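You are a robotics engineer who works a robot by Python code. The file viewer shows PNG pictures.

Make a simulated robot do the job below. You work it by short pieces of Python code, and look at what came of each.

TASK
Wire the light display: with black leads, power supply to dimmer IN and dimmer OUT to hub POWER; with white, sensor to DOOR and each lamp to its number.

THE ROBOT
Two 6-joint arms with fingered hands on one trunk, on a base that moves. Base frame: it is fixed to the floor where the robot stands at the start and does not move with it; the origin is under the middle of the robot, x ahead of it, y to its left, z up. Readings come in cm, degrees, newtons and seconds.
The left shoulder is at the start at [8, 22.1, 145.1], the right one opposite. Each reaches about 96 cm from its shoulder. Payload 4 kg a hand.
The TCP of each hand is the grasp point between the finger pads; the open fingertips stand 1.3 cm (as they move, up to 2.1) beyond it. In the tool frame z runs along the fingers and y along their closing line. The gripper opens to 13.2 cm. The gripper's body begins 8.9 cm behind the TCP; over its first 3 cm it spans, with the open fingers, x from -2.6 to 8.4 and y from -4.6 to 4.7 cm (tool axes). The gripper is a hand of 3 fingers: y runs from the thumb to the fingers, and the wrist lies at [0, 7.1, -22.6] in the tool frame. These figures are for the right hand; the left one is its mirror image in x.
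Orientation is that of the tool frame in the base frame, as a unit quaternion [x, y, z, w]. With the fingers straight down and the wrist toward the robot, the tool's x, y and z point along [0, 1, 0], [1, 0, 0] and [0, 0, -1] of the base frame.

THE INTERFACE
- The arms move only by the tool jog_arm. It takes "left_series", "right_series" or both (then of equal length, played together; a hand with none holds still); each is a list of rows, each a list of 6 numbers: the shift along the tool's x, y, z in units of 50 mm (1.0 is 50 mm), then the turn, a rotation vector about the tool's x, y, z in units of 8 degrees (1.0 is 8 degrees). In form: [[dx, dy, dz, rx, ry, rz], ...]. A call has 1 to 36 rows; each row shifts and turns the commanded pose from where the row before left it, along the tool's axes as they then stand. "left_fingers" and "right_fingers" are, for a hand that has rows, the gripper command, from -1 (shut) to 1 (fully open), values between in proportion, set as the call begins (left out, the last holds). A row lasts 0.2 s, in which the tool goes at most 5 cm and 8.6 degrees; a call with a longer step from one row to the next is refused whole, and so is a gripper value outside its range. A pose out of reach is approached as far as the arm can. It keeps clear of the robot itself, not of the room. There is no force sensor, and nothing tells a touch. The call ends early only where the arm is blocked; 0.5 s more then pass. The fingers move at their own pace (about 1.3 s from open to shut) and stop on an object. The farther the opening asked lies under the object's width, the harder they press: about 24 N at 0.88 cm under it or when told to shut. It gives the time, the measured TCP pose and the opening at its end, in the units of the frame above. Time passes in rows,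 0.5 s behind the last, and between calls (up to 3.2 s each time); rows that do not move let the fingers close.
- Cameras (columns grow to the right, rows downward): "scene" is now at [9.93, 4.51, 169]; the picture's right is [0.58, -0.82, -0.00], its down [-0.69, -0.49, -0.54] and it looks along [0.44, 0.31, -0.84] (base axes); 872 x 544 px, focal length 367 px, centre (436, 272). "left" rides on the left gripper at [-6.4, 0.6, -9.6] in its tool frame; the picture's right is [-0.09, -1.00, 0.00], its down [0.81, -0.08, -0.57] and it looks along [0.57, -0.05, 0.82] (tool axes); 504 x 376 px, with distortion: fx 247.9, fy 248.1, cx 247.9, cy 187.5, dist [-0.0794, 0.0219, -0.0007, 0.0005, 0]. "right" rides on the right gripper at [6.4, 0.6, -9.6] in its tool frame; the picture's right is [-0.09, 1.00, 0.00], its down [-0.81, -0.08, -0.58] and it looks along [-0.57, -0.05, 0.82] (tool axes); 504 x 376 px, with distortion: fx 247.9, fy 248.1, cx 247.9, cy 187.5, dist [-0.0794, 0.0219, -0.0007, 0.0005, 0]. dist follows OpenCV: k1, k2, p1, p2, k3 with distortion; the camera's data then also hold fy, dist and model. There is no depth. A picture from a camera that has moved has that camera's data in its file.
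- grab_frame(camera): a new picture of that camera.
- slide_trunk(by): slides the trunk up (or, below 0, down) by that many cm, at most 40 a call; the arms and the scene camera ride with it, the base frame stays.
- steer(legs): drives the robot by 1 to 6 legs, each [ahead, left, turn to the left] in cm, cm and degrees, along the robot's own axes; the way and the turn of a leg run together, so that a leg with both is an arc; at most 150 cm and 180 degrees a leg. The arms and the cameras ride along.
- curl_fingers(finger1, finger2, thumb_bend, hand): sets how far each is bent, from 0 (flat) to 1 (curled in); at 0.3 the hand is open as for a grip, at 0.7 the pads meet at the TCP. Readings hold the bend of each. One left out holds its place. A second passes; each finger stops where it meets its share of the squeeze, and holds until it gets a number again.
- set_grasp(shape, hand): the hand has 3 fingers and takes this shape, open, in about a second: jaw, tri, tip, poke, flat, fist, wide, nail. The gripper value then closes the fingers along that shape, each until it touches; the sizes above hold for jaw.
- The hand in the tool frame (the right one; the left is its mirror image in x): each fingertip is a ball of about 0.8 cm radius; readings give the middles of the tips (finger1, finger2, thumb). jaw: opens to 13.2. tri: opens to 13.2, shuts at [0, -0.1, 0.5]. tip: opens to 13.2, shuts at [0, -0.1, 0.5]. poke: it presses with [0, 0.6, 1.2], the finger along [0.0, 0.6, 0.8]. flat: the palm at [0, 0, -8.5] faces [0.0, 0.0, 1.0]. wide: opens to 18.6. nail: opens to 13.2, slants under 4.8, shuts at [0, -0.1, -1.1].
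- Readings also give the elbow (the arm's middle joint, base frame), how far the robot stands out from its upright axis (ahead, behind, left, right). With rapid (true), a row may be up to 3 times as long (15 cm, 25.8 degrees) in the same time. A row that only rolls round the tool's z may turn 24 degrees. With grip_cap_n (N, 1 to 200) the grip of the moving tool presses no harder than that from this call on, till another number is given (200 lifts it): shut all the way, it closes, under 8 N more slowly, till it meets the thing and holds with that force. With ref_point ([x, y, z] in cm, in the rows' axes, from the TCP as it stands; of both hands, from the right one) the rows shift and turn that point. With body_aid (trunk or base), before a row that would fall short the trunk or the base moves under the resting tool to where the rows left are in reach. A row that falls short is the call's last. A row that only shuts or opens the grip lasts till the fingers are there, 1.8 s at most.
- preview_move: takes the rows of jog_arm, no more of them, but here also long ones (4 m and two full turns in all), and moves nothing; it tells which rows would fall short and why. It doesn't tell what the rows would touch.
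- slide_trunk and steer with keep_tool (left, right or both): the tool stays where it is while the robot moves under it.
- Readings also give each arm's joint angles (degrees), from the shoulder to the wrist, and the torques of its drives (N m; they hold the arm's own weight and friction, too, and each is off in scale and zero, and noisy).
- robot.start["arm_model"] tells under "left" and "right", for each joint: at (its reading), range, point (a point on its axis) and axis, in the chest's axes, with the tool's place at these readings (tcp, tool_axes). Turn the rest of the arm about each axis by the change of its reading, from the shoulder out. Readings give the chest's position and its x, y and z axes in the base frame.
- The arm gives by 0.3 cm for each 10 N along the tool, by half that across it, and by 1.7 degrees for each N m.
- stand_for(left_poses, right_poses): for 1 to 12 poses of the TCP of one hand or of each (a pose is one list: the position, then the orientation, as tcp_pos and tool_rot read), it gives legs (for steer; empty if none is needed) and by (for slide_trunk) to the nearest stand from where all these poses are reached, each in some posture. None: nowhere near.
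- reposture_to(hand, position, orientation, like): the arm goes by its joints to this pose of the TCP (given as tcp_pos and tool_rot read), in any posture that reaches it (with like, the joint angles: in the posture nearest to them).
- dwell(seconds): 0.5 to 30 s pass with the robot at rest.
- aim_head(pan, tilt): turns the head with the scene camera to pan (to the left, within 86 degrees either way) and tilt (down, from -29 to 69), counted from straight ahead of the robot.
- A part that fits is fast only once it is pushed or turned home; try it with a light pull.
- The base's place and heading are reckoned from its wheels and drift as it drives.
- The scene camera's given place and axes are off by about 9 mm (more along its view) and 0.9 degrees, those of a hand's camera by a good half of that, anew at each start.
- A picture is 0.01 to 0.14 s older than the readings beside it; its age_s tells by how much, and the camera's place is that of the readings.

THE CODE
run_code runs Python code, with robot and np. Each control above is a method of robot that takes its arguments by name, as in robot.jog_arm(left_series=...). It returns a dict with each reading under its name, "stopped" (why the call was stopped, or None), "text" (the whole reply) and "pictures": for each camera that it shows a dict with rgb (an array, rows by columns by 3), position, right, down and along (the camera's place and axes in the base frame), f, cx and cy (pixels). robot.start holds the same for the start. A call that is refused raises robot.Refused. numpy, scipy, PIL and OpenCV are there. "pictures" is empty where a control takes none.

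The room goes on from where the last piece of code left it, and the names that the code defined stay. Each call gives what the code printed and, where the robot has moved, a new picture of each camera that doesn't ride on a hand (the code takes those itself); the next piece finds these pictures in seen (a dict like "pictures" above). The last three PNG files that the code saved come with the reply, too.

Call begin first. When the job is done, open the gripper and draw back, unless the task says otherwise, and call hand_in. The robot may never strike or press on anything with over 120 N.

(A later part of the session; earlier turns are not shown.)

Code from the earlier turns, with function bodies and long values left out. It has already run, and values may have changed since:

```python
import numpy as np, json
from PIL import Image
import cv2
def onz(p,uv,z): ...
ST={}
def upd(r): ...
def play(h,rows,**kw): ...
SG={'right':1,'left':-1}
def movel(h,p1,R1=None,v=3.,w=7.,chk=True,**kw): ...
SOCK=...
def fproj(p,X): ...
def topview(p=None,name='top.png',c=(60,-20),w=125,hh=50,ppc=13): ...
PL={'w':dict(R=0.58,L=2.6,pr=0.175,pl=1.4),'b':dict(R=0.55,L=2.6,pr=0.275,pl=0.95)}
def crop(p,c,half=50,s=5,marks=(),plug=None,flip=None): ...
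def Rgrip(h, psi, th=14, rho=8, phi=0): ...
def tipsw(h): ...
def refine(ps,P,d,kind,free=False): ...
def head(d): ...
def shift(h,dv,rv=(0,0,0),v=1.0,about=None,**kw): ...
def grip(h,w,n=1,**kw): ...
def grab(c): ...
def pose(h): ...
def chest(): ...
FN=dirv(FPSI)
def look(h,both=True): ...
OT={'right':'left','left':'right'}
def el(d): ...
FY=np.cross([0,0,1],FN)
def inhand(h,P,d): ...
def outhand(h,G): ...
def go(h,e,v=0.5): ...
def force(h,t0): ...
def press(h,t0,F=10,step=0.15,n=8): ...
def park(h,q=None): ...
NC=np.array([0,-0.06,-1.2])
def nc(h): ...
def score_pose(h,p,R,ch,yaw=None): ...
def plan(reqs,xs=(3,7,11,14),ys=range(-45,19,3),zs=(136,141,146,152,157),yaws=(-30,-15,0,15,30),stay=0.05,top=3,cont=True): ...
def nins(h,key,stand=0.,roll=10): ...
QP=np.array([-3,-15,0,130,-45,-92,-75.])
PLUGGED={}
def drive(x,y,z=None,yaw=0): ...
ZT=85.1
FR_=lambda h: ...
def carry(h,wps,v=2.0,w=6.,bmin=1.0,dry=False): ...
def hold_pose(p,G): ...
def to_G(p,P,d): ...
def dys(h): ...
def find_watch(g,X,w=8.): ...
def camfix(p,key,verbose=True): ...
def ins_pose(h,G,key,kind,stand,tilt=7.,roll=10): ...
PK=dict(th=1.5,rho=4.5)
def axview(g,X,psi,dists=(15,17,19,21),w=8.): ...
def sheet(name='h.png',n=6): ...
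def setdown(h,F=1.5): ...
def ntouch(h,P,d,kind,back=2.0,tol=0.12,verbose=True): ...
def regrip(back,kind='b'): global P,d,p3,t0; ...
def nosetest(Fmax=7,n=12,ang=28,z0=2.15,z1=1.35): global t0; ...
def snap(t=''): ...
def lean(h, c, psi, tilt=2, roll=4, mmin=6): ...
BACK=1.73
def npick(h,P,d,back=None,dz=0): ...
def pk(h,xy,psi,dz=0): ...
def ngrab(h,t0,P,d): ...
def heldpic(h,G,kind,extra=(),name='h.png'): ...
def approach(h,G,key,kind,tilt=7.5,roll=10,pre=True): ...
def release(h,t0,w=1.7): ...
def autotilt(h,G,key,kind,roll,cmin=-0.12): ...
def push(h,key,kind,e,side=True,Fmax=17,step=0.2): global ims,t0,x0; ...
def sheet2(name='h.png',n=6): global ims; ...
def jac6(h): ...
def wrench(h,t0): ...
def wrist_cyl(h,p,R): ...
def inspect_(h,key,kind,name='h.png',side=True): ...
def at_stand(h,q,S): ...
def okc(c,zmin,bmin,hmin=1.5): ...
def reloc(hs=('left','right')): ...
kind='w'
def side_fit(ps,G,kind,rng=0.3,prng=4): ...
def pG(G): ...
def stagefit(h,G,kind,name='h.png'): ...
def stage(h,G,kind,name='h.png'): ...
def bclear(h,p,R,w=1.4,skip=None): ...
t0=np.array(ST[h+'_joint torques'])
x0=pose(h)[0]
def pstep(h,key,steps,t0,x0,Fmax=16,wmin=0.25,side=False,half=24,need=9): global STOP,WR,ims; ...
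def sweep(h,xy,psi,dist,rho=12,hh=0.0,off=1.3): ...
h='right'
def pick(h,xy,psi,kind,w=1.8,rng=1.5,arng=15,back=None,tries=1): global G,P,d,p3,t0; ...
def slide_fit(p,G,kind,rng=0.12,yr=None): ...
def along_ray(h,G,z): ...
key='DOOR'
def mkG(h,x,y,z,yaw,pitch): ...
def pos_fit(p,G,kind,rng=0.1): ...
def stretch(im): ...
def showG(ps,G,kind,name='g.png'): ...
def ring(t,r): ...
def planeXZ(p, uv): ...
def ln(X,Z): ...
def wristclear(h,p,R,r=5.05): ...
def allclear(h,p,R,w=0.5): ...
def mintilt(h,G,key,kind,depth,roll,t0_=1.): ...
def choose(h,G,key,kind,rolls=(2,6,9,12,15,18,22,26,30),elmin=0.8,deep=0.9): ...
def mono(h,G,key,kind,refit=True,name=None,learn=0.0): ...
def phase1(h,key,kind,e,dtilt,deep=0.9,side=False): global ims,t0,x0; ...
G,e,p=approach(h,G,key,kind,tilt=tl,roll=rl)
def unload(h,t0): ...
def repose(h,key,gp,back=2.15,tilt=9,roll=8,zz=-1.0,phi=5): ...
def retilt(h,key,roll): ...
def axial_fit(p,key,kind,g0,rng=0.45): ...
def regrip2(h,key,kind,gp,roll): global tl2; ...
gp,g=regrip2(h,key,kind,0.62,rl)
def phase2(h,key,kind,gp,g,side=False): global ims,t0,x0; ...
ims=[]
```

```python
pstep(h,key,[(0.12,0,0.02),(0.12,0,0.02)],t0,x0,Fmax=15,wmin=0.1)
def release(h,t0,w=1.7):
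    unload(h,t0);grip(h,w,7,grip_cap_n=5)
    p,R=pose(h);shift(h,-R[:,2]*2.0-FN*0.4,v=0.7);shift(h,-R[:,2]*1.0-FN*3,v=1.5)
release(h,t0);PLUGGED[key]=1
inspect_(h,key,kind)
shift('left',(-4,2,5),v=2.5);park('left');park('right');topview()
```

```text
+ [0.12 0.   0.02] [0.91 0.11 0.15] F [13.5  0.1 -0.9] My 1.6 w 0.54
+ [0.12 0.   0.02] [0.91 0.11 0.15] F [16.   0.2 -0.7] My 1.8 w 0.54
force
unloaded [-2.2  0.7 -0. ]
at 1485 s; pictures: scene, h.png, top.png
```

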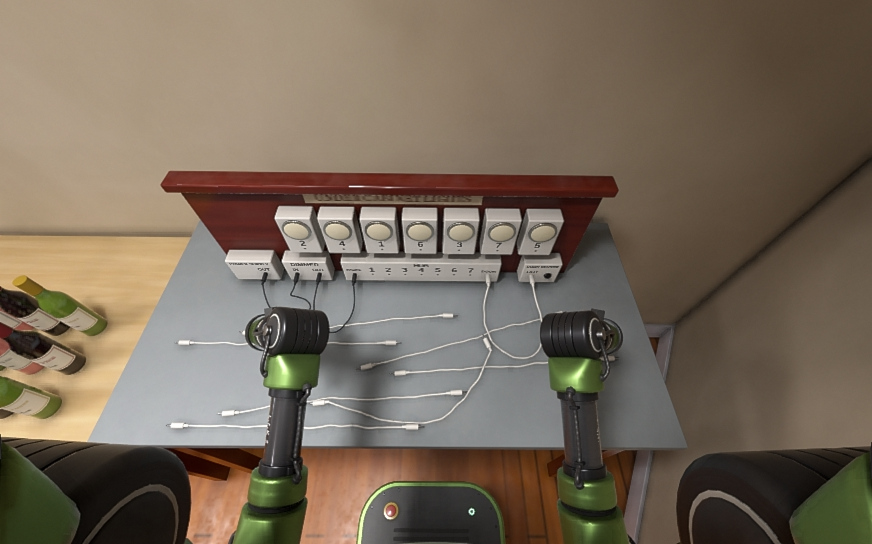

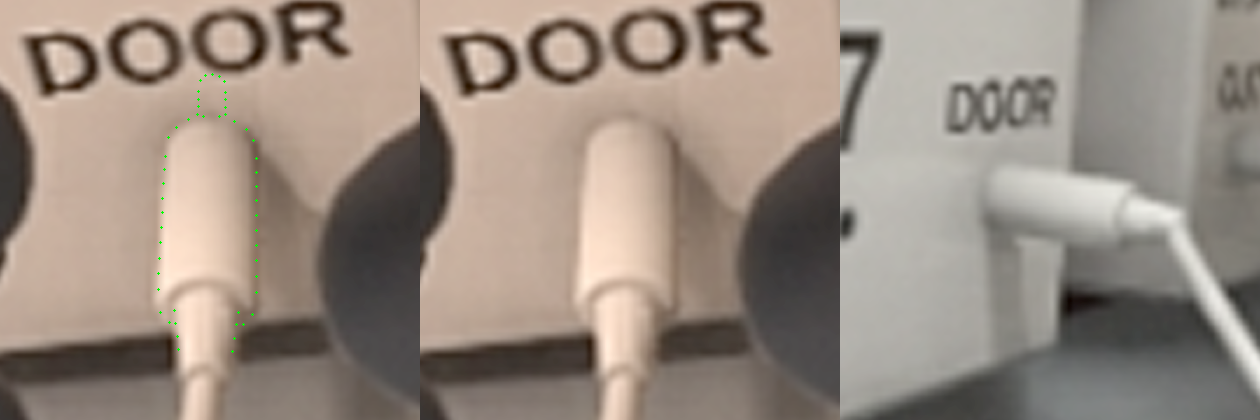

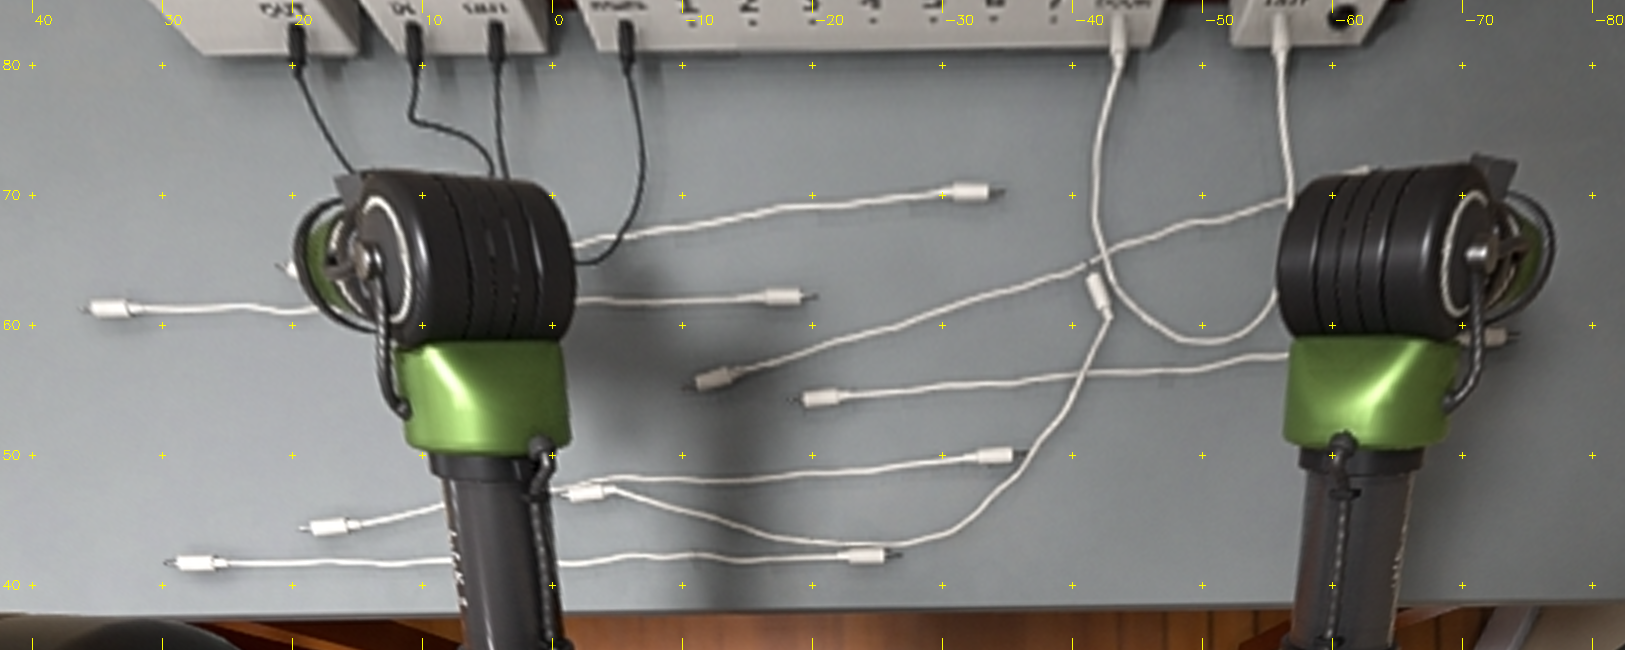

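```python
PK.update(th=1.0,rho=3.5,phi=6.5)
def npick(h,P,d,back=None,dz=0):
    back=BACK if back is None else back
    R=Rgrip(h,head(d),PK['th'],PK['rho'],PK['phi']);c=P-back*d;c=np.array([c[0],c[1],ZT+1.05+dz]);return h,c-R@NC,R
def ntouch(h,P,d,kind,back=2.0,tol=0.12,verbose=True):
    for it in range(4):
        _,pp,R=npick(h,P,d,back);pp=pp+[0,0,P[2]-ZT-0.55]
        if it==0: movel(h,pp+[0,0,1.3],R,v=1.5);shift(h,(0,0,-0.5))
        else: shift(h,(0,0,0.8));shift(h,0.65*((back-bk)*-dn+lat*np.cross([0,0,1],dn)),(0,0,dps if abs(dps)>2.5 else 0),about=nc(h))
        t0=np.array(ST[h+'_joint torques'])
        shift(h,(0,0,-0.5));f=press(h,t0,3.5,0.12)
        p3=grab(h);c_=hold_pose(p3,(NC,np.array([1.,0,0])))[0];zp=c_[2]-0.4
        Pn,dn,sc_=refine([p3],onz(p3,fproj(p3,P)[0],zp),d,kind);v=Pn-c_
        bk,lat=v@dn,v@np.cross([0,0,1],dn);dps=head(dn)-head(pose(h)[1]@FR_(h))+PK['phi']*SG[h];dps=(dps+180)%360-180
        if verbose: print('touch F',f.round(1),'z',tipsw(h)[:,2].round(2),'back %.2f lat %.2f dpsi %.1f fit %.0f'%(bk,lat,dps,sc_))
        P,d=Pn,dn
        if abs(bk-back)<tol and abs(lat)<0.25 and abs(dps)<4: break
    p3['back']=bk
    return t0,p3,P,d
def zw(h): return float(np.clip(-0.67-1.2*(ST[h+'_width']-0.55),-0.9,-0.5))
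def ngrab(h,t0,P,d):
    G=inhand(h,P,d)
    play(h,[[0]*6]*6,**{h+'_fingers':-1},grip_cap_n=200);w0=ST[h+'_width']
    shift(h,(0,0,0.8),v=0.2);shift(h,(0,0,0.8),v=0.5);upd(robot.dwell(seconds=1.5));print('shut w',w0,'up w',ST[h+'_width'],'dy %.2f %.2f'%dys(h))
    ok=0.40<ST[h+'_width']<1.0 and min(dys(h))>1.65 and max(dys(h))<2.6
    return mkG(h,abs(G[0][0]),-0.33,zw(h),-7,2.8),ok
def fb(f): return np.array([0,np.clip(-f[1]*0.03,-.05,.05),np.clip(-(f[2]-0.3)*0.045,-.06,.1)+0.02]) if f[0]>2.3 else np.zeros(3)
def insert(h,key,kind,e,side=False,Fhome=14,Fmax=17):
    global t0,x0,ims
    t0=np.array(ST[h+'_joint torques']);x0=pose(h)[0];ims=[];w0=ST[h+'_width'];pl=PL[kind]['pl'];f=np.zeros(3);last=-9;up=0
    for k in range(26):
        p,R=pose(h);tr=(p-x0)@FN-e[0]
        if tr>0.2:
            adv=min(0.35 if tr<pl-0.6 else 0.6,max(0.1,pl+0.15-tr));c,i=bclear(h,p+adv*FN,R,0.5)
            need=max(0.12-wristclear(h,p+adv*FN,R),0)/0.39
            if i>=16 and i<22 and c<-0.15: need=max(need,(-0.15-c)/0.19)
            if need>0.1:
                if tr>0.75 and (need>1.6 or el(R@G[1])>6): return 'part',tr
                shift(h,(0,0,0),-min(max(need,0.4),1.0)*FY,about=outhand(h,G)[0]-FN*1.0)
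        stall=f[0]>6 and tr-last<0.05 and tr<pl-0.15 and f[2]<0.8 and up<0.45
        s_=np.array([0.17,e[1],e[2]]) if k==0 else np.array([0.05 if stall and f[2]<-0.8 else (0.15 if tr<0.3 else 0.2),0,0.04*stall])+fb(f)
        up+=s_[2]*(k>0);last=tr
        f=pstep(h,key,[s_],t0,x0,side=side,Fmax=Fmax,wmin=min(w0-0.3,0.25));tr=(pose(h)[0]-x0)@FN-e[0]
        if tr>pl-0.05 and f[0]>Fhome-1 and tr-last<0.09: return 'home',tr
        if tr<0.15 and f[0]>6.5 or tr<0.55 and f[0]>11: return 'not entering',tr
        if STOP: return STOP,tr
    return 'steps',tr
def phase2(h,key,kind,gp,g,side=False):
    global t0,x0,ims
    c=g[0]-g[1]*2.15;tgt=np.array([0,-0.06,-1.0]);dv=c-tgt;dv[1]*=0.5
    if np.linalg.norm(dv)>0.12: shift(h,pose(h)[1]@dv,v=0.2)
    t0=np.array(ST[h+'_joint torques'])
    play(h,[[0]*6]*6,**{h+'_fingers':-1},grip_cap_n=20);x0=pose(h)[0];ims=[];f=force(h,t0);print('w',ST[h+'_width'],f.round(1));last=-9;tr=0
    for k in range(16):
        stall=f[0]>11 and tr-last<0.05 and tr<gp-0.15 and f[2]<0.8;last=tr
        f=pstep(h,key,[np.array([0.05 if stall else 0.2,0,0.05*stall])+fb(f)],t0,x0,Fmax=21,wmin=0.1,side=side);tr=(pose(h)[0]-x0)@FN
        if tr>gp-0.08 and f[0]>14 and tr-last<0.09: return 'home %.2f of %.2f'%(tr,gp)
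        if STOP: return STOP+' %.2f of %.2f'%(tr,gp)
    return 'steps'
def pstep(h,key,steps,t0,x0,Fmax=16,wmin=0.25,side=False,half=24,need=9):
    global ims,WR,STOP
    STOP=None
    for s_ in steps:
        s_=np.array((s_,0,0) if np.isscalar(s_) else s_,float);go(h,s_,v=0.25);f=force(h,t0);p=grab(h);WR=wrench(h,t0);dx=pose(h)[0]-x0
        print('%.2f %.2f|%.2f %.2f|F %.1f %.1f %.1f M%.1f w%.2f'%(s_[0],s_[2],dx@FN,dx[2],*f,WR[4],ST[h+'_width']))
        c=np.round(fproj(p,SOCK[key]-0.5*FN)[0]).astype(int);im=[stretch(crop(p,tuple(c),half,5))]
        if side: im.append(cv2.resize(crop(grab(OT[h]),SOCK[key]-FN,18,8)[::-1,::-1],im[0].shape[:2]))
        ims.append(np.vstack(im))
        if f[0]>Fmax: STOP='force'
        if ST[h+'_width']<wmin: STOP='grip'
        if WR[4]>2.9+0.03*f[0] and f[2]>1.5: STOP='touch'
        if dx@FN>need: STOP='travel'
        if STOP: print(STOP);break
    return f
h='left';key='H1'
S_=plan([pk(h,(62.3,-17.8),-90),pk(h,(62.3,-17.8),-90,4),nins(h,key,0),nins(h,key,4)],yaws=(-15,0))
```

```text
[ 17.5  14.  -18.  146.    0. ] [[-30, 3, 91, -15, -61, -153], [-30, 4, 98, -14, -67, -154], [-20, 30, 60, -31, -92, -71], [-21, 23, 71, -31, -96, -72]]
[ 18.1  14.  -18.  152.    0. ] [[-30, 4, 80, -16, -51, -149], [-30, 4, 88, -15, -57, -152], [-20, 33, 44, -31, -81, -64], [-21, 25, 59, -31, -87, -66]]
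[ 15.8  14.  -21.  152.    0. ] [[-26, 2, 82, -14, -50, -154], [-26, 1, 90, -13, -57, -156], [-17, 31, 49, -32, -81, -68], [-18, 23, 62, -31, -86, -69]]
at 1485 s; pictures: none, as the robot has not moved
```

```python
drive(14,-20,None,0);reloc()
pick(h,(62.3,-17.8),-90,kind)
```

```text
chest [ 14.  -20.1 146.5] 0.3
localize [ 0.061 -0.163 -0.039  0.405] n [2, 4] rms 0.34
plug [ 62.11 -19.37  85.66] psi -88.5 fit 38 clear (10.86, 2) margin 19
touch F [-0.4 -2.  -5.7] z [86.07 86.17 86.17] back 1.63 lat -0.08 dpsi -0.2 fit 34
touch F [ 0.2 -0.2 -4.9] z [86.1  86.2  86.04] back 1.63 lat -0.01 dpsi -0.1 fit 33
touch F [ 0.8  0.1 -4.8] z [86.12 86.22 86.06] back 1.69 lat 0.03 dpsi 0.1 fit 34
shut w 0.61 up w 0.5 dy 2.04 1.97
G [ 1.85 -0.25 -0.69] yaw -6.2 pitch 2.8
OK
at 1510 s; pictures: scene, h.png
```

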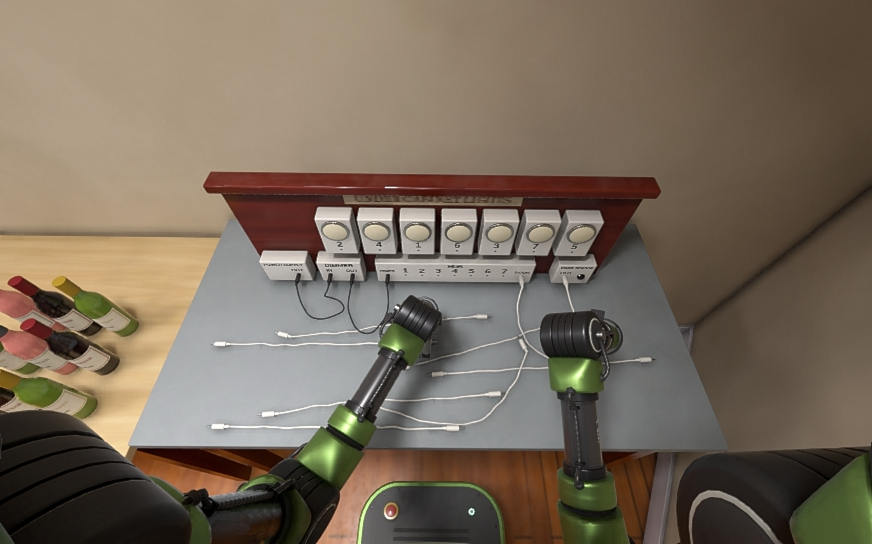

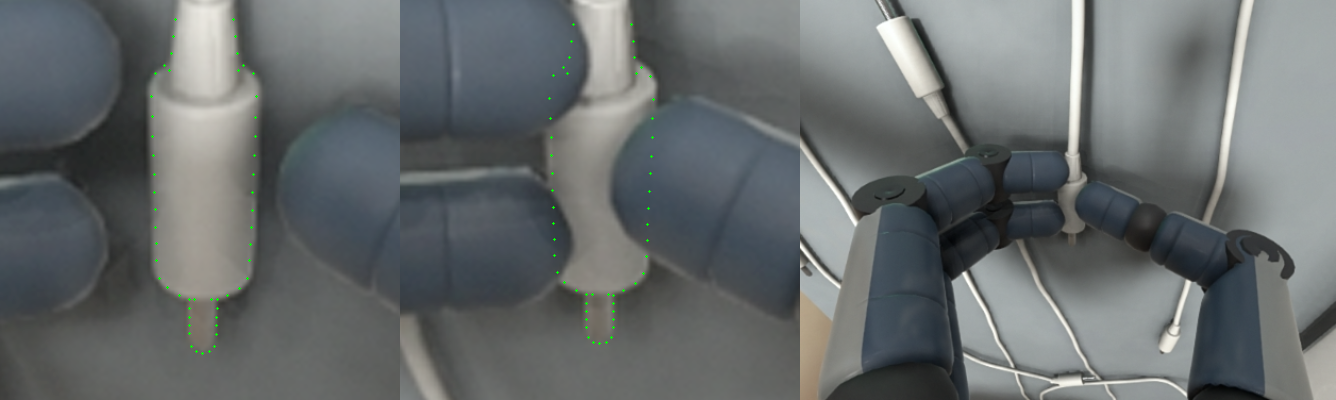

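```python
def stagefit(h,G,kind,name='h.png'):
    ps=look(h);G=along_ray(h,G,zw(h));G,x=pos_fit(ps[0],G,kind);G2,x,s_=side_fit(ps,G,kind,rng=0.2,prng=3);G2,_=pos_fit(ps[0],G2,kind,0.03)
    print('prior',pG(G),'| side',pG(G2),x.round(2),'fit %.0f w'%s_,ST[h+'_width']);showG(ps,G2,kind,name);return G2
def showG(ps,G,kind,name='g.png'):
    P1,d1=hold_pose(ps[0],G);L=[crop(ps[0],P1-1.0*d1,46,5,plug=(P1,d1,kind))]
    if len(ps)>1: L+=[cv2.resize(stretch(crop(ps[1],P1-0.5*d1,29,8,plug=pl_))[::-1,::-1],(460,460)) for pl_ in((P1,d1,kind),None)]
    Image.fromarray(np.hstack(L)).save(name)
W=[(pose(h)[0]+[0,0,2.5],pose(h)[1])]+[lean(h,c,a_,tilt=t_) for c,a_,t_ in(((64,-17,92),-50,4),((67,-14,93),-6,6))]
carry(h,W,v=1.6)
G=stage(h,G,kind)
```

```text
watch (21, 75, -0.8, 0, 56) m 10 [ 90.1   2.6 -49.9 -20.5   2.2]
prior G [ 1.91 -0.3  -0.52] yaw -6.2 pitch 2.8 | side G [ 1.92 -0.3  -0.5 ] yaw -6.2 pitch 2.2 [ 0.02 -0.61  0.01] fit 20 w 0.46
at 1519 s; pictures: scene, h.png
```

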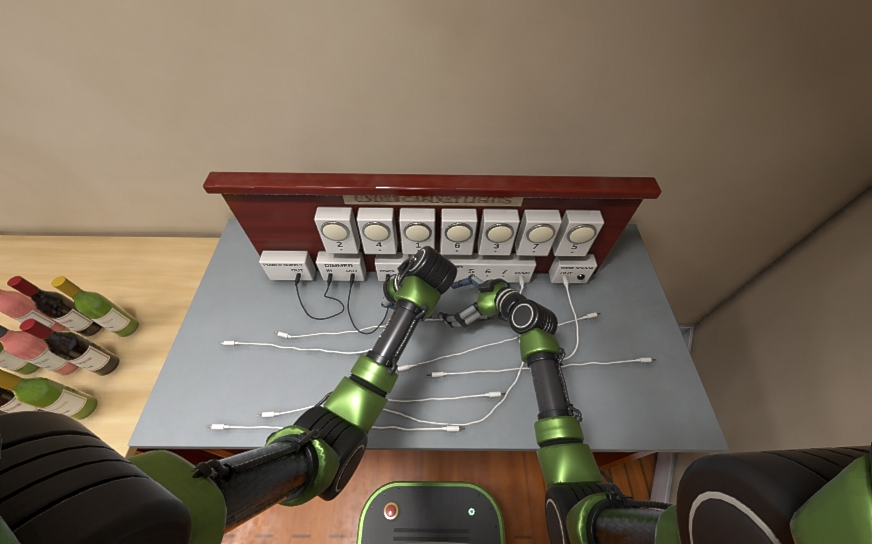

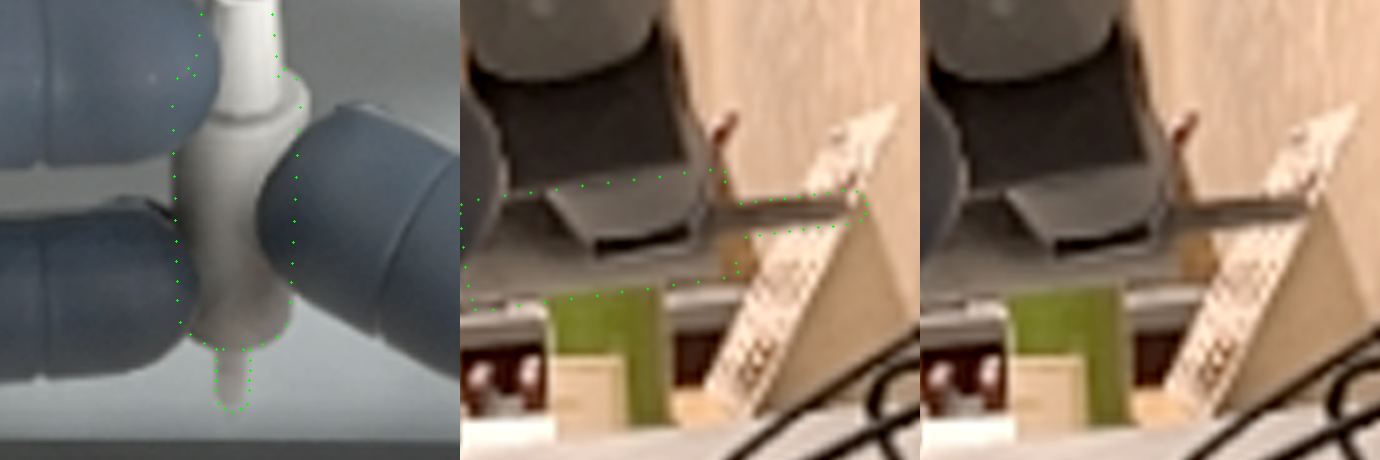

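```python
import inspect
print(h,kind,key,ST[h+'_width'])
G=mkG(h,1.76,-0.28,-0.65,-6.2,3)
pa=look(h,False)[0];G,x=pos_fit(pa,G,kind,0.12);print(pG(G),x)
pb=grab(OT[h]);showG([pa,pb],G,kind)
```

```text
left w H1 0.46
G [ 1.77 -0.27 -0.66] yaw -6.2 pitch 3.0 [-0.007  0.015]
at 1519 s; pictures: g.png
```

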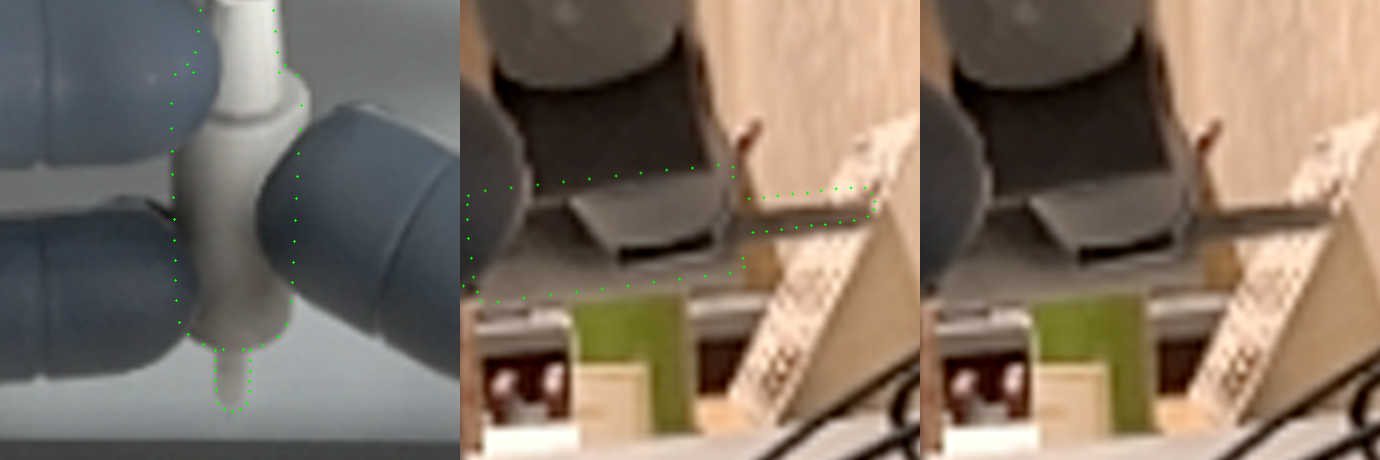

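```python
G=along_ray(h,G,-0.59);G=mkG(h,G[0][0],G[0][1],G[0][2],-5.2,2.5);G,x=pos_fit(pa,G,kind,0.05);print(pG(G))
shift('right',(-1,-8,1),v=3)
tl,t2,rl=choose(h,G,key,kind)
G,e,p=approach(h,G,key,kind,tilt=tl,roll=rl)
```

```text
G [ 1.84 -0.27 -0.6 ] yaw -5.2 pitch 2.5
tilt in, deep, roll (5.25, 7.0, 15, 'el 1.3 -> 3.0 margin 20')
seated clearance (-0.56, 22) open (-0.56, 22) margin 25 el 1.3
H1 gap,left,up [ 3.13  0.08 -0.07] psi 0.1 el 1.0 dt [-0.05 -0.1   0.07] 2 slide 0
H1 gap,left,up [1.35 0.01 0.07] psi 0.1 el 1.0 dt [ 0.05 -0.    0.06] 1 slide [-0.01 -0.04]
H1 gap,left,up [ 0.67 -0.03  0.01] psi 0.0 el 1.0 dt [ 0.01 -0.05  0.02] 1 slide 0
H1 gap,left,up [0.33 0.05 0.  ] psi 0.1 el 1.1 dt [-0.02  0.04 -0.03] 1 slide 0
w 0.49
at 1527 s; pictures: scene, a.png
```

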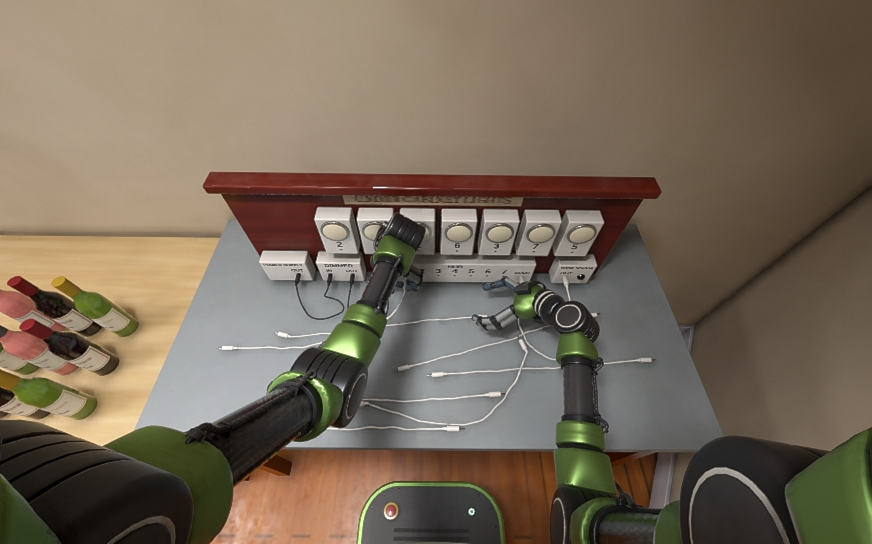

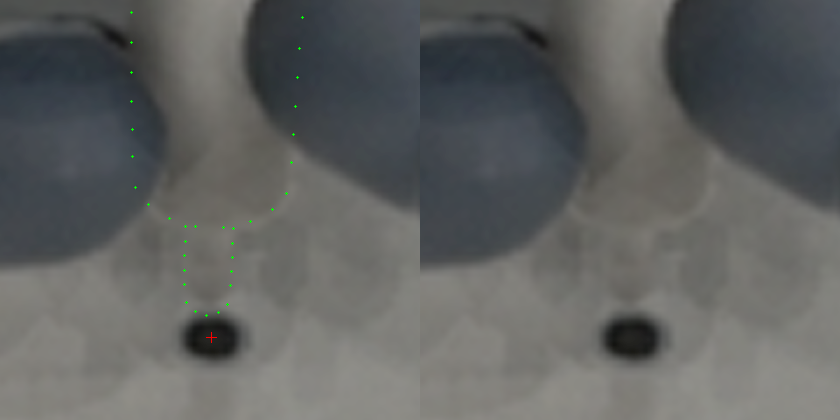

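```python
res=insert(h,key,kind,e);print(res);sheet2()
```

```text
0.17 0.00|0.19 -0.05|F 0.5 0.1 -0.3 M0.8 w0.49
0.15 0.00|0.26 -0.01|F 0.6 -0.3 -0.6 M1.2 w0.49
0.15 0.00|0.33 0.04|F 2.6 0.4 -1.0 M1.3 w0.49
0.15 0.08|0.46 -0.02|F 1.8 -0.3 -1.2 M1.3 w0.50
0.15 0.00|0.67 0.13|F 3.4 -0.7 -1.6 M1.2 w0.50
0.20 0.10|0.79 0.05|F 2.8 -1.0 0.2 M1.3 w0.51
0.20 0.02|1.02 0.05|F 4.4 0.4 -0.5 M1.5 w0.51
0.20 0.05|1.09 0.07|F 7.3 0.2 -0.4 M1.4 w0.51
0.20 0.05|1.10 0.03|F 7.9 0.1 0.3 M1.7 w0.51
0.20 0.06|1.28 0.11|F 11.8 0.4 0.9 M1.7 w0.51
0.20 -0.01|1.69 0.08|F 10.1 -0.8 0.1 M1.5 w0.59
0.20 0.03|1.73 0.10|F 12.0 0.4 1.0 M1.9 w0.59
0.20 -0.01|1.86 0.12|F 17.2 1.2 0.9 M1.9 w0.59
force
('force', np.float64(1.5267958197016043))
at 1538 s; pictures: scene, h.png
```

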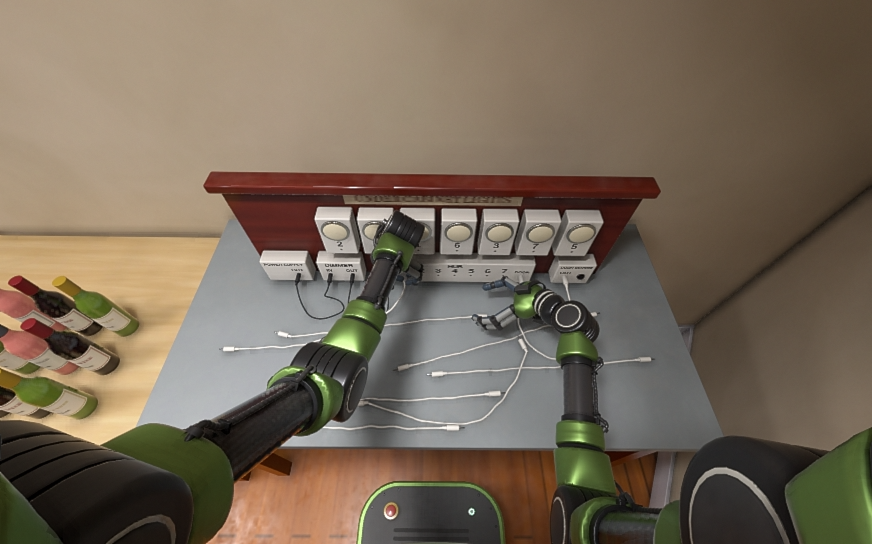

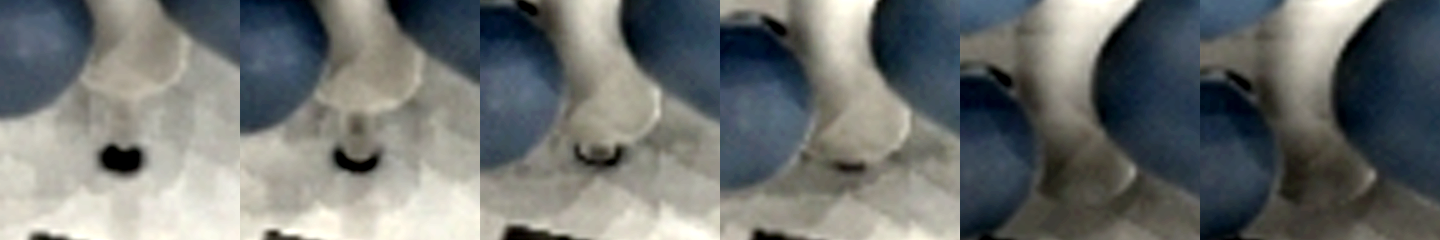

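```python
release(h,t0);PLUGGED[key]=1;inspect_(h,key,kind)
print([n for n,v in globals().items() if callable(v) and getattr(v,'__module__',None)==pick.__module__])
```

```text
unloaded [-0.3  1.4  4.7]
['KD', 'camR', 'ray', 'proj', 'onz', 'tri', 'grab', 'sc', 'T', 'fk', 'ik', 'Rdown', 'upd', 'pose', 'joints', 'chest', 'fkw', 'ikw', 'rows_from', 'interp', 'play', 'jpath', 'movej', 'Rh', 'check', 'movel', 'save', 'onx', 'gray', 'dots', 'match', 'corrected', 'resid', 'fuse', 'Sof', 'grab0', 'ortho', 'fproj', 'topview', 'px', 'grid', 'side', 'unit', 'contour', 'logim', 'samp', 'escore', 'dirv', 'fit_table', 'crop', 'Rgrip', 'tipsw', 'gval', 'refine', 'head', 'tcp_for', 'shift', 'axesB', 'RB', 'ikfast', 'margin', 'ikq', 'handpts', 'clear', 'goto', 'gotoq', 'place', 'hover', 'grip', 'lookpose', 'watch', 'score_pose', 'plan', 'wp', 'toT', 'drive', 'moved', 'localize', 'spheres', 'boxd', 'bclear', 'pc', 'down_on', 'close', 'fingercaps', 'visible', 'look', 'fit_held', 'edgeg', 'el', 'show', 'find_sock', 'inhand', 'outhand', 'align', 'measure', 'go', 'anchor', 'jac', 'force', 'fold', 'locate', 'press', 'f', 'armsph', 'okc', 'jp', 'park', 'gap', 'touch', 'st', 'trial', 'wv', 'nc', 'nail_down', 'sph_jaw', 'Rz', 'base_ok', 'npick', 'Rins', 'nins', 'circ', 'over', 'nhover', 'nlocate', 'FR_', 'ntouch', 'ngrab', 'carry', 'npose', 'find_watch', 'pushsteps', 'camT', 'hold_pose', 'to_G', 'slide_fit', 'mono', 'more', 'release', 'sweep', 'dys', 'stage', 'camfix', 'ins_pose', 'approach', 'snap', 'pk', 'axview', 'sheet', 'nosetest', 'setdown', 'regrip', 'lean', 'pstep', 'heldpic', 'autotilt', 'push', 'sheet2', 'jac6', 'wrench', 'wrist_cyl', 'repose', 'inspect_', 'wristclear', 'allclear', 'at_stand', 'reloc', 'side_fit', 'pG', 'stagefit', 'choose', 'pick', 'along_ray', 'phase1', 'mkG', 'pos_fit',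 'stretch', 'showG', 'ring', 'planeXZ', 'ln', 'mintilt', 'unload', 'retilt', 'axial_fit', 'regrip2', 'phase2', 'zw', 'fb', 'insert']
at 1546 s; pictures: scene, h.png
```

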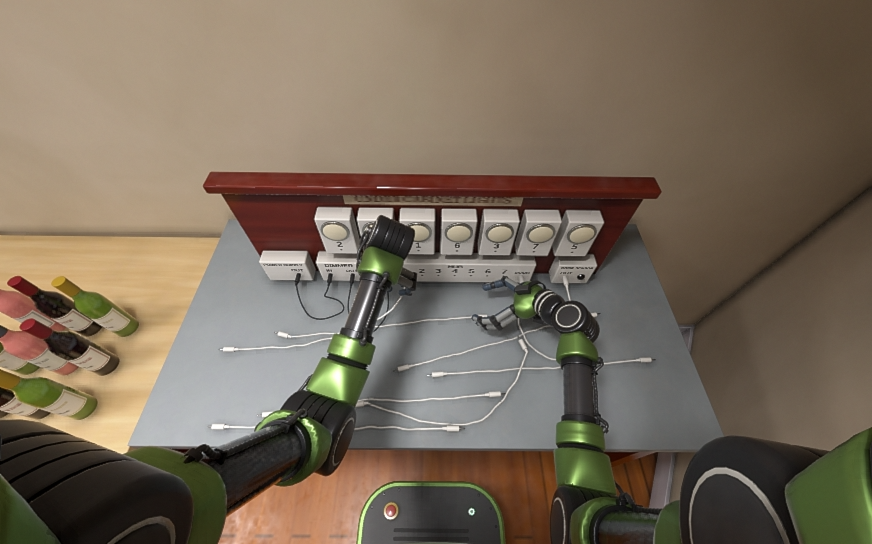

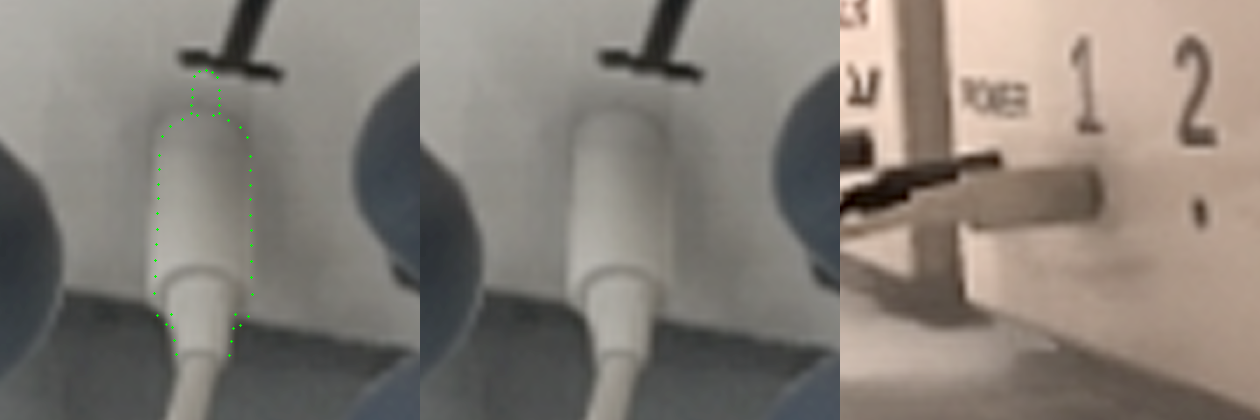

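```python
shift(h,(-4,0,4),v=3);park('left');park('right');upd(robot.dwell(seconds=.5));p=topview();print(QP,pose('left')[0],pose('right')[0])
```

```text
[ -3. -15.   0. 130. -45. -92. -75.] [ 58.615   9.526 101.488] [ 59.774 -49.506 101.428]
at 1555 s; pictures: scene, top.png
```

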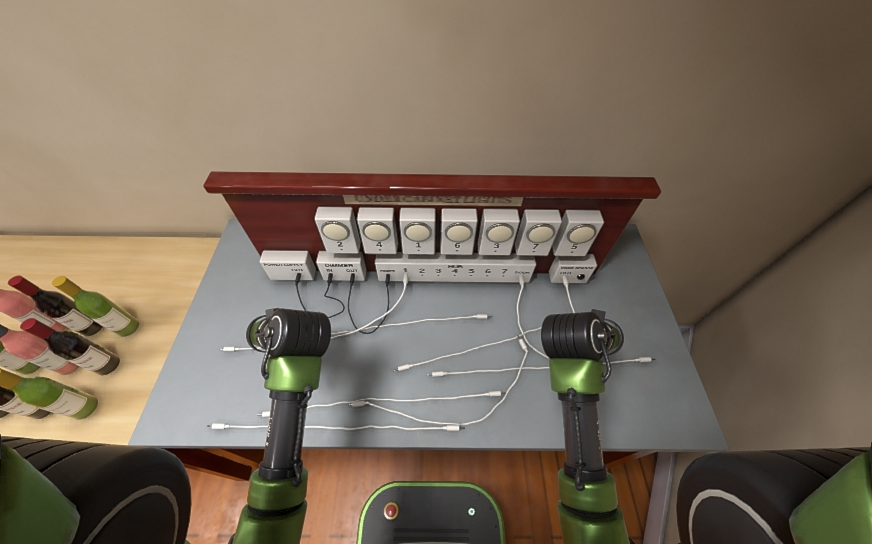

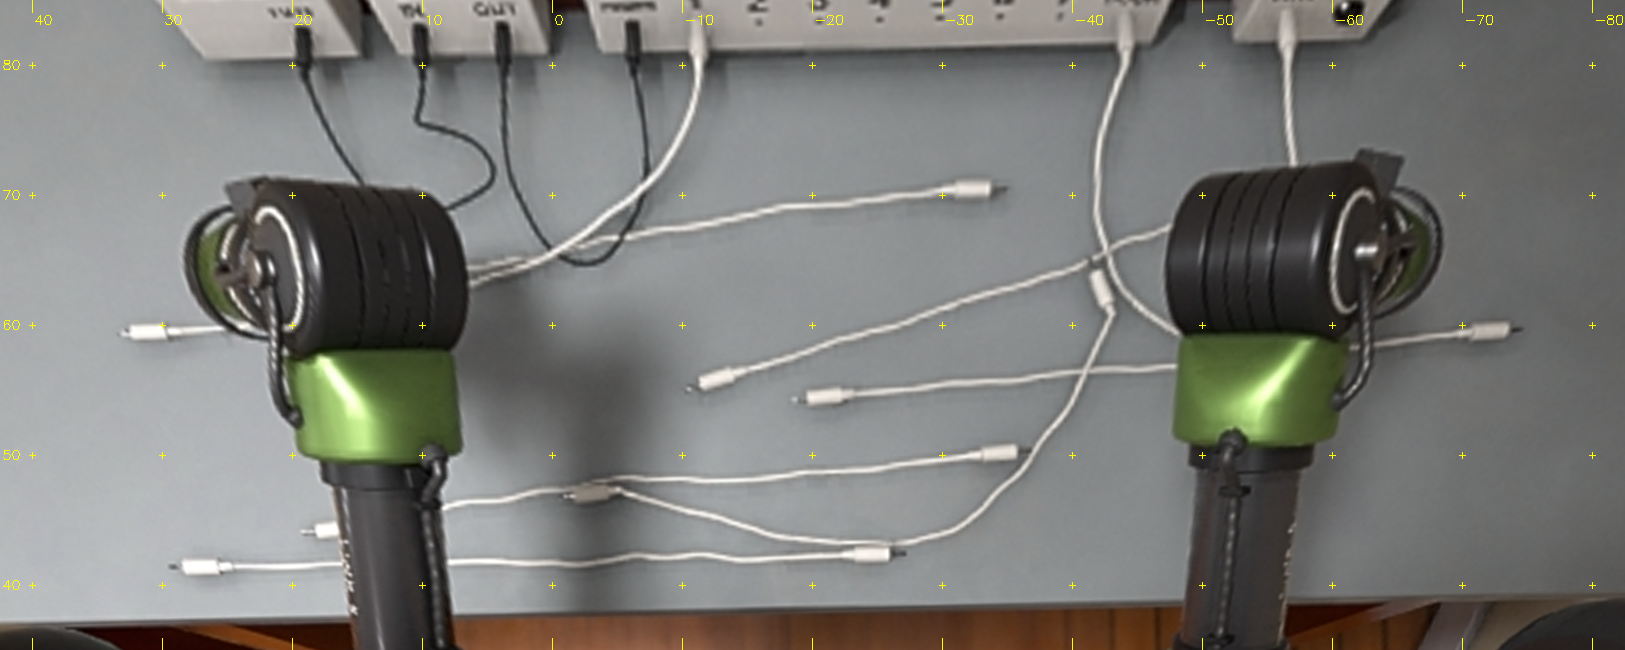

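```python
h='left';key='H2';kind='w';xy=(70.4,-32.3);psi=-87
print(plan([pk(h,xy,psi),pk(h,xy,psi,4),nins(h,key,0),nins(h,key,4)],yaws=(-15,0),ys=range(-45,-10,3)))
print(chest()[0]);print([round(score_pose(*r,chest()[0])[0]) for r in [pk(h,xy,psi),pk(h,xy,psi,4),nins(h,key,0),nins(h,key,4)]])
```

```text
[ 23.4  14.  -21.  152.  -15. ] [[-23, 17, 63, -25, -51, -134], [-23, 15, 72, -22, -58, -138], [-5, 21, 64, -31, -88, -68], [-7, 15, 74, -31, -92, -68]]
[ 25.1  14.  -21.  157.  -15. ] [[-23, 21, 48, -29, -41, -127], [-23, 18, 61, -25, -49, -133], [-5, 24, 51, -32, -79, -62], [-7, 17, 62, -31, -84, -63]]
[ 16.9  14.  -27.  146.    0. ] [[-31, 20, 70, -18, -57, -146], [-31, 19, 77, -17, -63, -149], [-15, 28, 64, -31, -91, -75], [-16, 21, 75, -31, -95, -76]]
(14, -21, 152, -15)
[ 13.956 -20.561 146.658]
[10, 10, 25, 20]
at 1555 s; pictures: none, as the robot has not moved
```

```python
ok=pick(h,xy,psi,kind)
```

```text
plug [ 70.17 -33.75  85.66] psi -89.1 fit 36 clear (2.95, 2) margin 10
touch F [-0.4 -0.3 -6.1] z [86.06 86.07 86.06] back 1.65 lat -0.07 dpsi 0.0 fit 35
shut w 0.83 up w 0.74 dy 2.16 2.14
G [ 1.68 -0.19 -0.78] yaw -3.0 pitch 2.9
OK
at 1573 s; pictures: scene, h.png
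```

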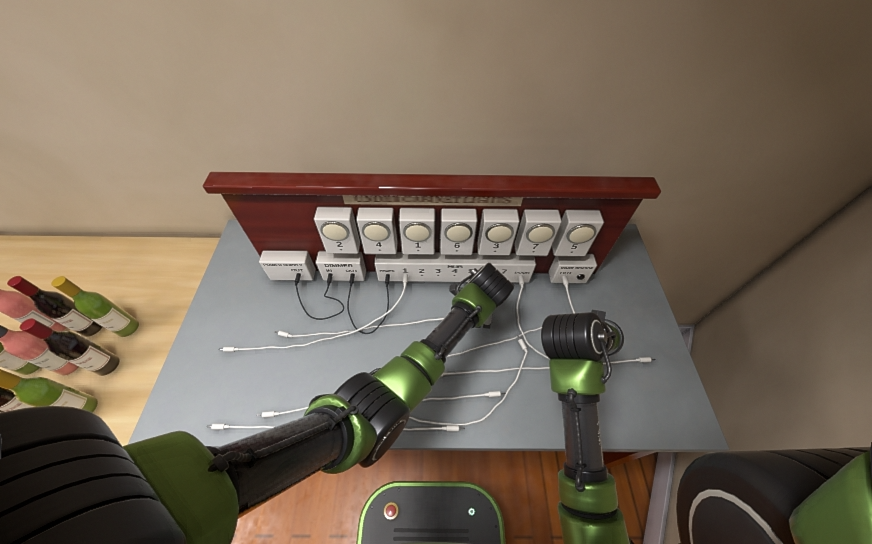

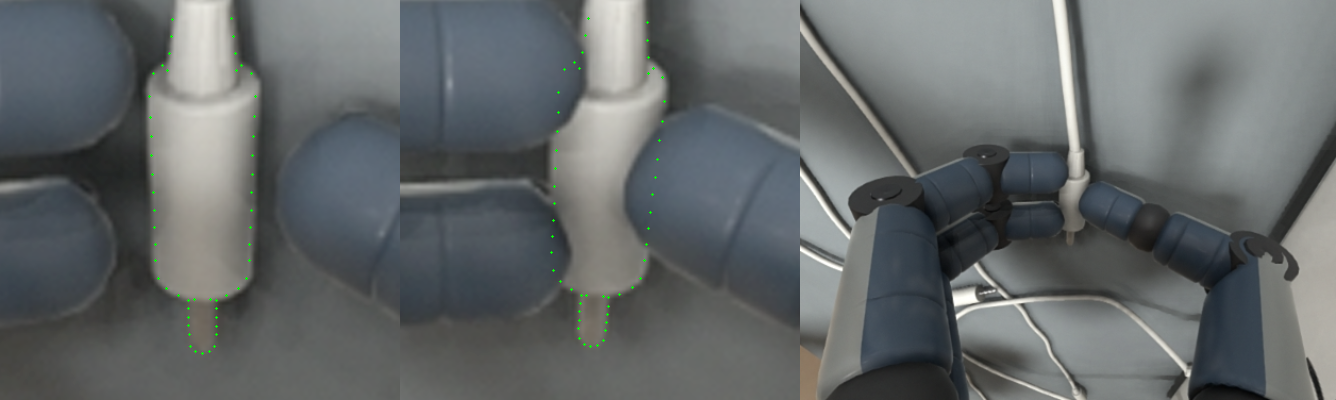

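```python
wps=[lean(h,(69,-32,90),-89),lean(h,(59,-31,91),-88),lean(h,(60,-27,95),-60),lean(h,(64,-22,95),-25),lean(h,(67,-18,93),0,tilt=5,roll=8)]
print(carry(h,wps,dry=True))
carry(h,wps);print(ST[h+'_width'])
G=stage(h,G,kind)
```

```text
(0, array([ -29.106,   17.719,    0.   ,   83.487,  -32.692, -108.784,  -71.07 ]), array([ 89.1,   4.5, -35.6,   1.8,   4.9]))
0.75
watch (21, 75, 1.5, 0, 50) m 11 [ 91.1   2.7 -50.2 -24.7   1.9]
prior G [ 1.55 -0.17 -0.88] yaw -3.0 pitch 2.9 | side G [ 1.61 -0.18 -0.81] yaw -2.9 pitch 1.8 [ 0.09 -1.13 -0.03] fit 17 w 0.75
at 1584 s; pictures: scene, h.png
```

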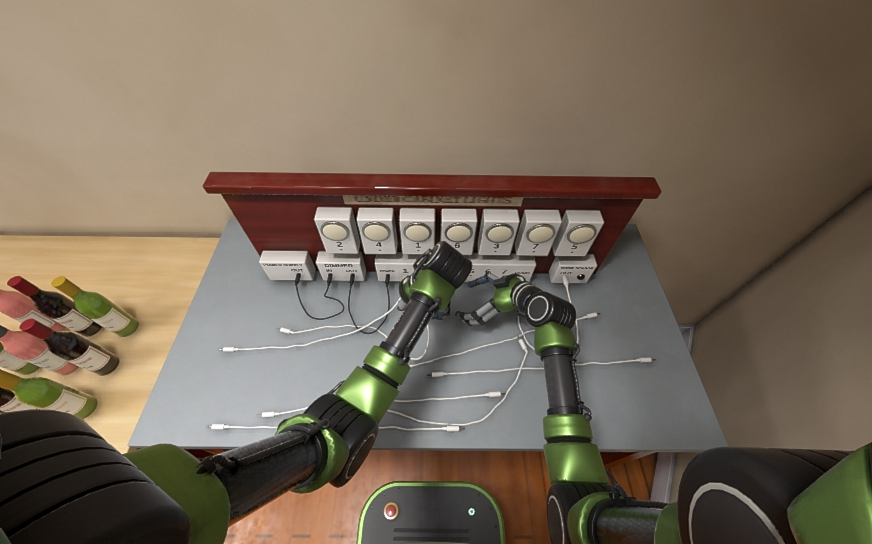

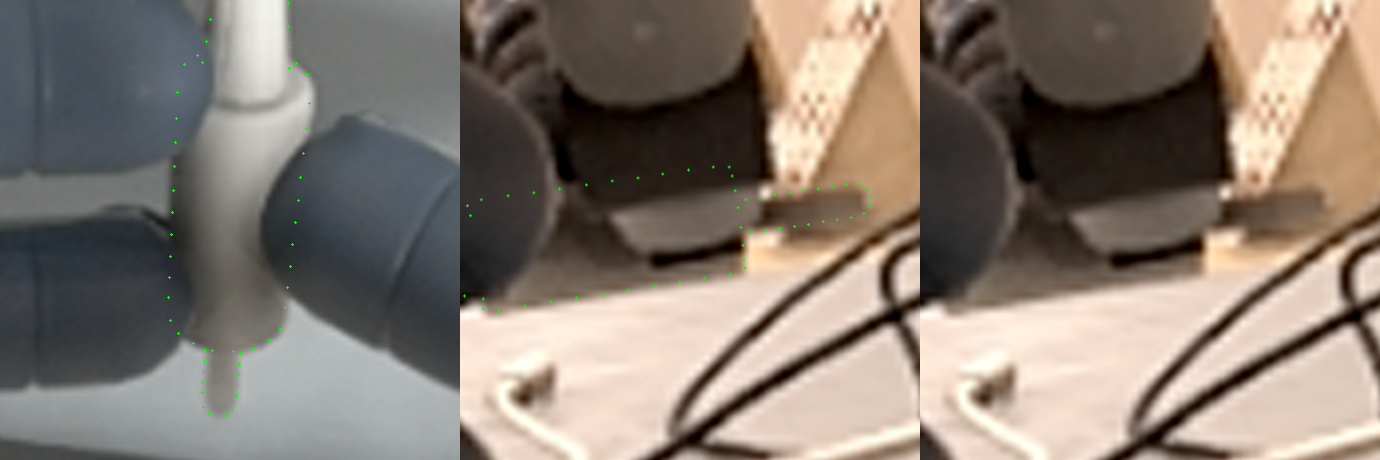

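```python
shift('right',(-1,-8,1),v=3)
tl,t2,rl=choose(h,G,key,kind)
G,e,p=approach(h,G,key,kind,tilt=tl,roll=rl)
```

```text
tilt in, deep, roll (5.75, 7.5, 9, 'el 3.5 -> 5.2 margin 18')
seated clearance (-0.59, 22) open (-0.59, 22) margin 24 el 3.5
H2 gap,left,up [ 2.97 -0.06 -0.01] psi 0.0 el 3.4 dt [-0.03 -0.04 -0.06] 2 slide 0
H2 gap,left,up [1.43 0.09 0.16] psi 0.1 el 3.4 dt [-0.01 -0.08 -0.  ] 1 slide [-0.04 -0.04]
H2 gap,left,up [ 0.69 -0.01 -0.1 ] psi 0.0 el 3.4 dt [0.04 0.19 0.04] 1 slide 0
H2 gap,left,up [ 0.3  -0.09 -0.08] psi 0.1 el 3.4 dt [0.01 0.11 0.  ] 1 slide 0
w 0.58
at 1591 s; pictures: scene, a.png
```

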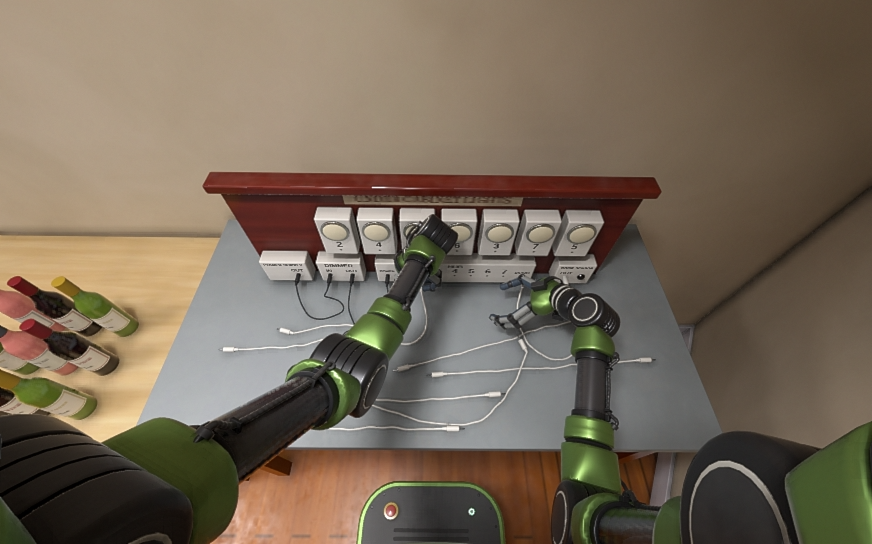

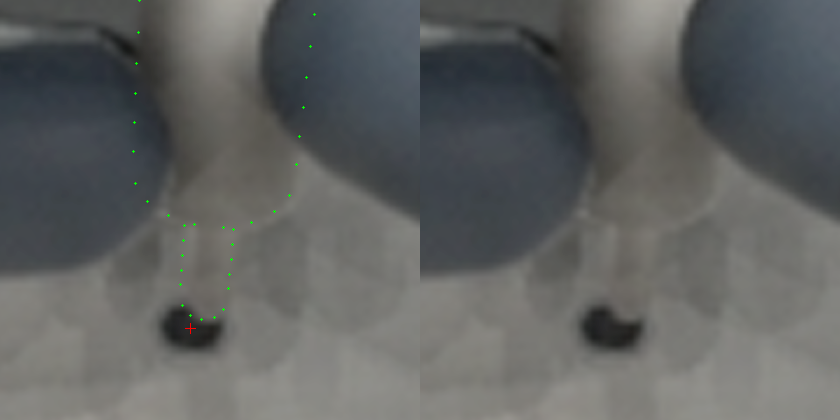

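```python
G=along_ray(h,G,-0.72);G,e,p=mono(h,G,key,kind,refit=False,name=None)
if abs(e[1])<0.14 and abs(e[2])<0.14:
    res=insert(h,key,kind,e);print(res);sheet2()
```

```text
H2 gap,left,up [ 0.25 -0.08 -0.02] psi 0.1 el 3.4 dt [0.01 0.11 0.  ] 1 slide 0
0.17 -0.02|0.25 -0.18|F -0.1 0.2 -0.1 M-1.0 w0.58
0.15 0.00|0.30 -0.12|F 1.0 -0.2 -0.4 M0.4 w0.58
0.15 0.00|0.57 0.02|F 1.6 -1.0 -1.0 M0.7 w0.58
0.20 0.00|0.65 -0.09|F 4.6 -0.5 -1.2 M-0.1 w0.60
0.20 0.09|0.79 0.02|F 6.2 -1.0 -0.4 M0.7 w0.61
0.20 0.05|1.08 -0.02|F 6.5 -0.3 -0.7 M0.6 w0.53
0.20 0.07|1.09 0.11|F 9.4 -0.7 -0.8 M0.6 w0.53
0.05 0.11|1.14 0.16|F 7.4 0.5 0.8 M-0.8 w0.53
0.20 -0.00|1.01 0.07|F 9.7 0.7 -0.1 M0.7 w0.53
0.20 0.08|1.32 0.28|F 10.9 0.5 -0.6 M0.7 w0.53
0.20 0.06|1.58 0.27|F 10.2 -0.0 -0.2 M-0.1 w0.53
0.20 0.04|1.62 0.27|F 12.3 0.3 0.1 M1.1 w0.53
0.20 0.03|1.64 0.25|F 16.9 -0.7 -1.2 M1.6 w0.55
('home', np.float64(1.398715050338258))
at 1602 s; pictures: scene, h.png
```

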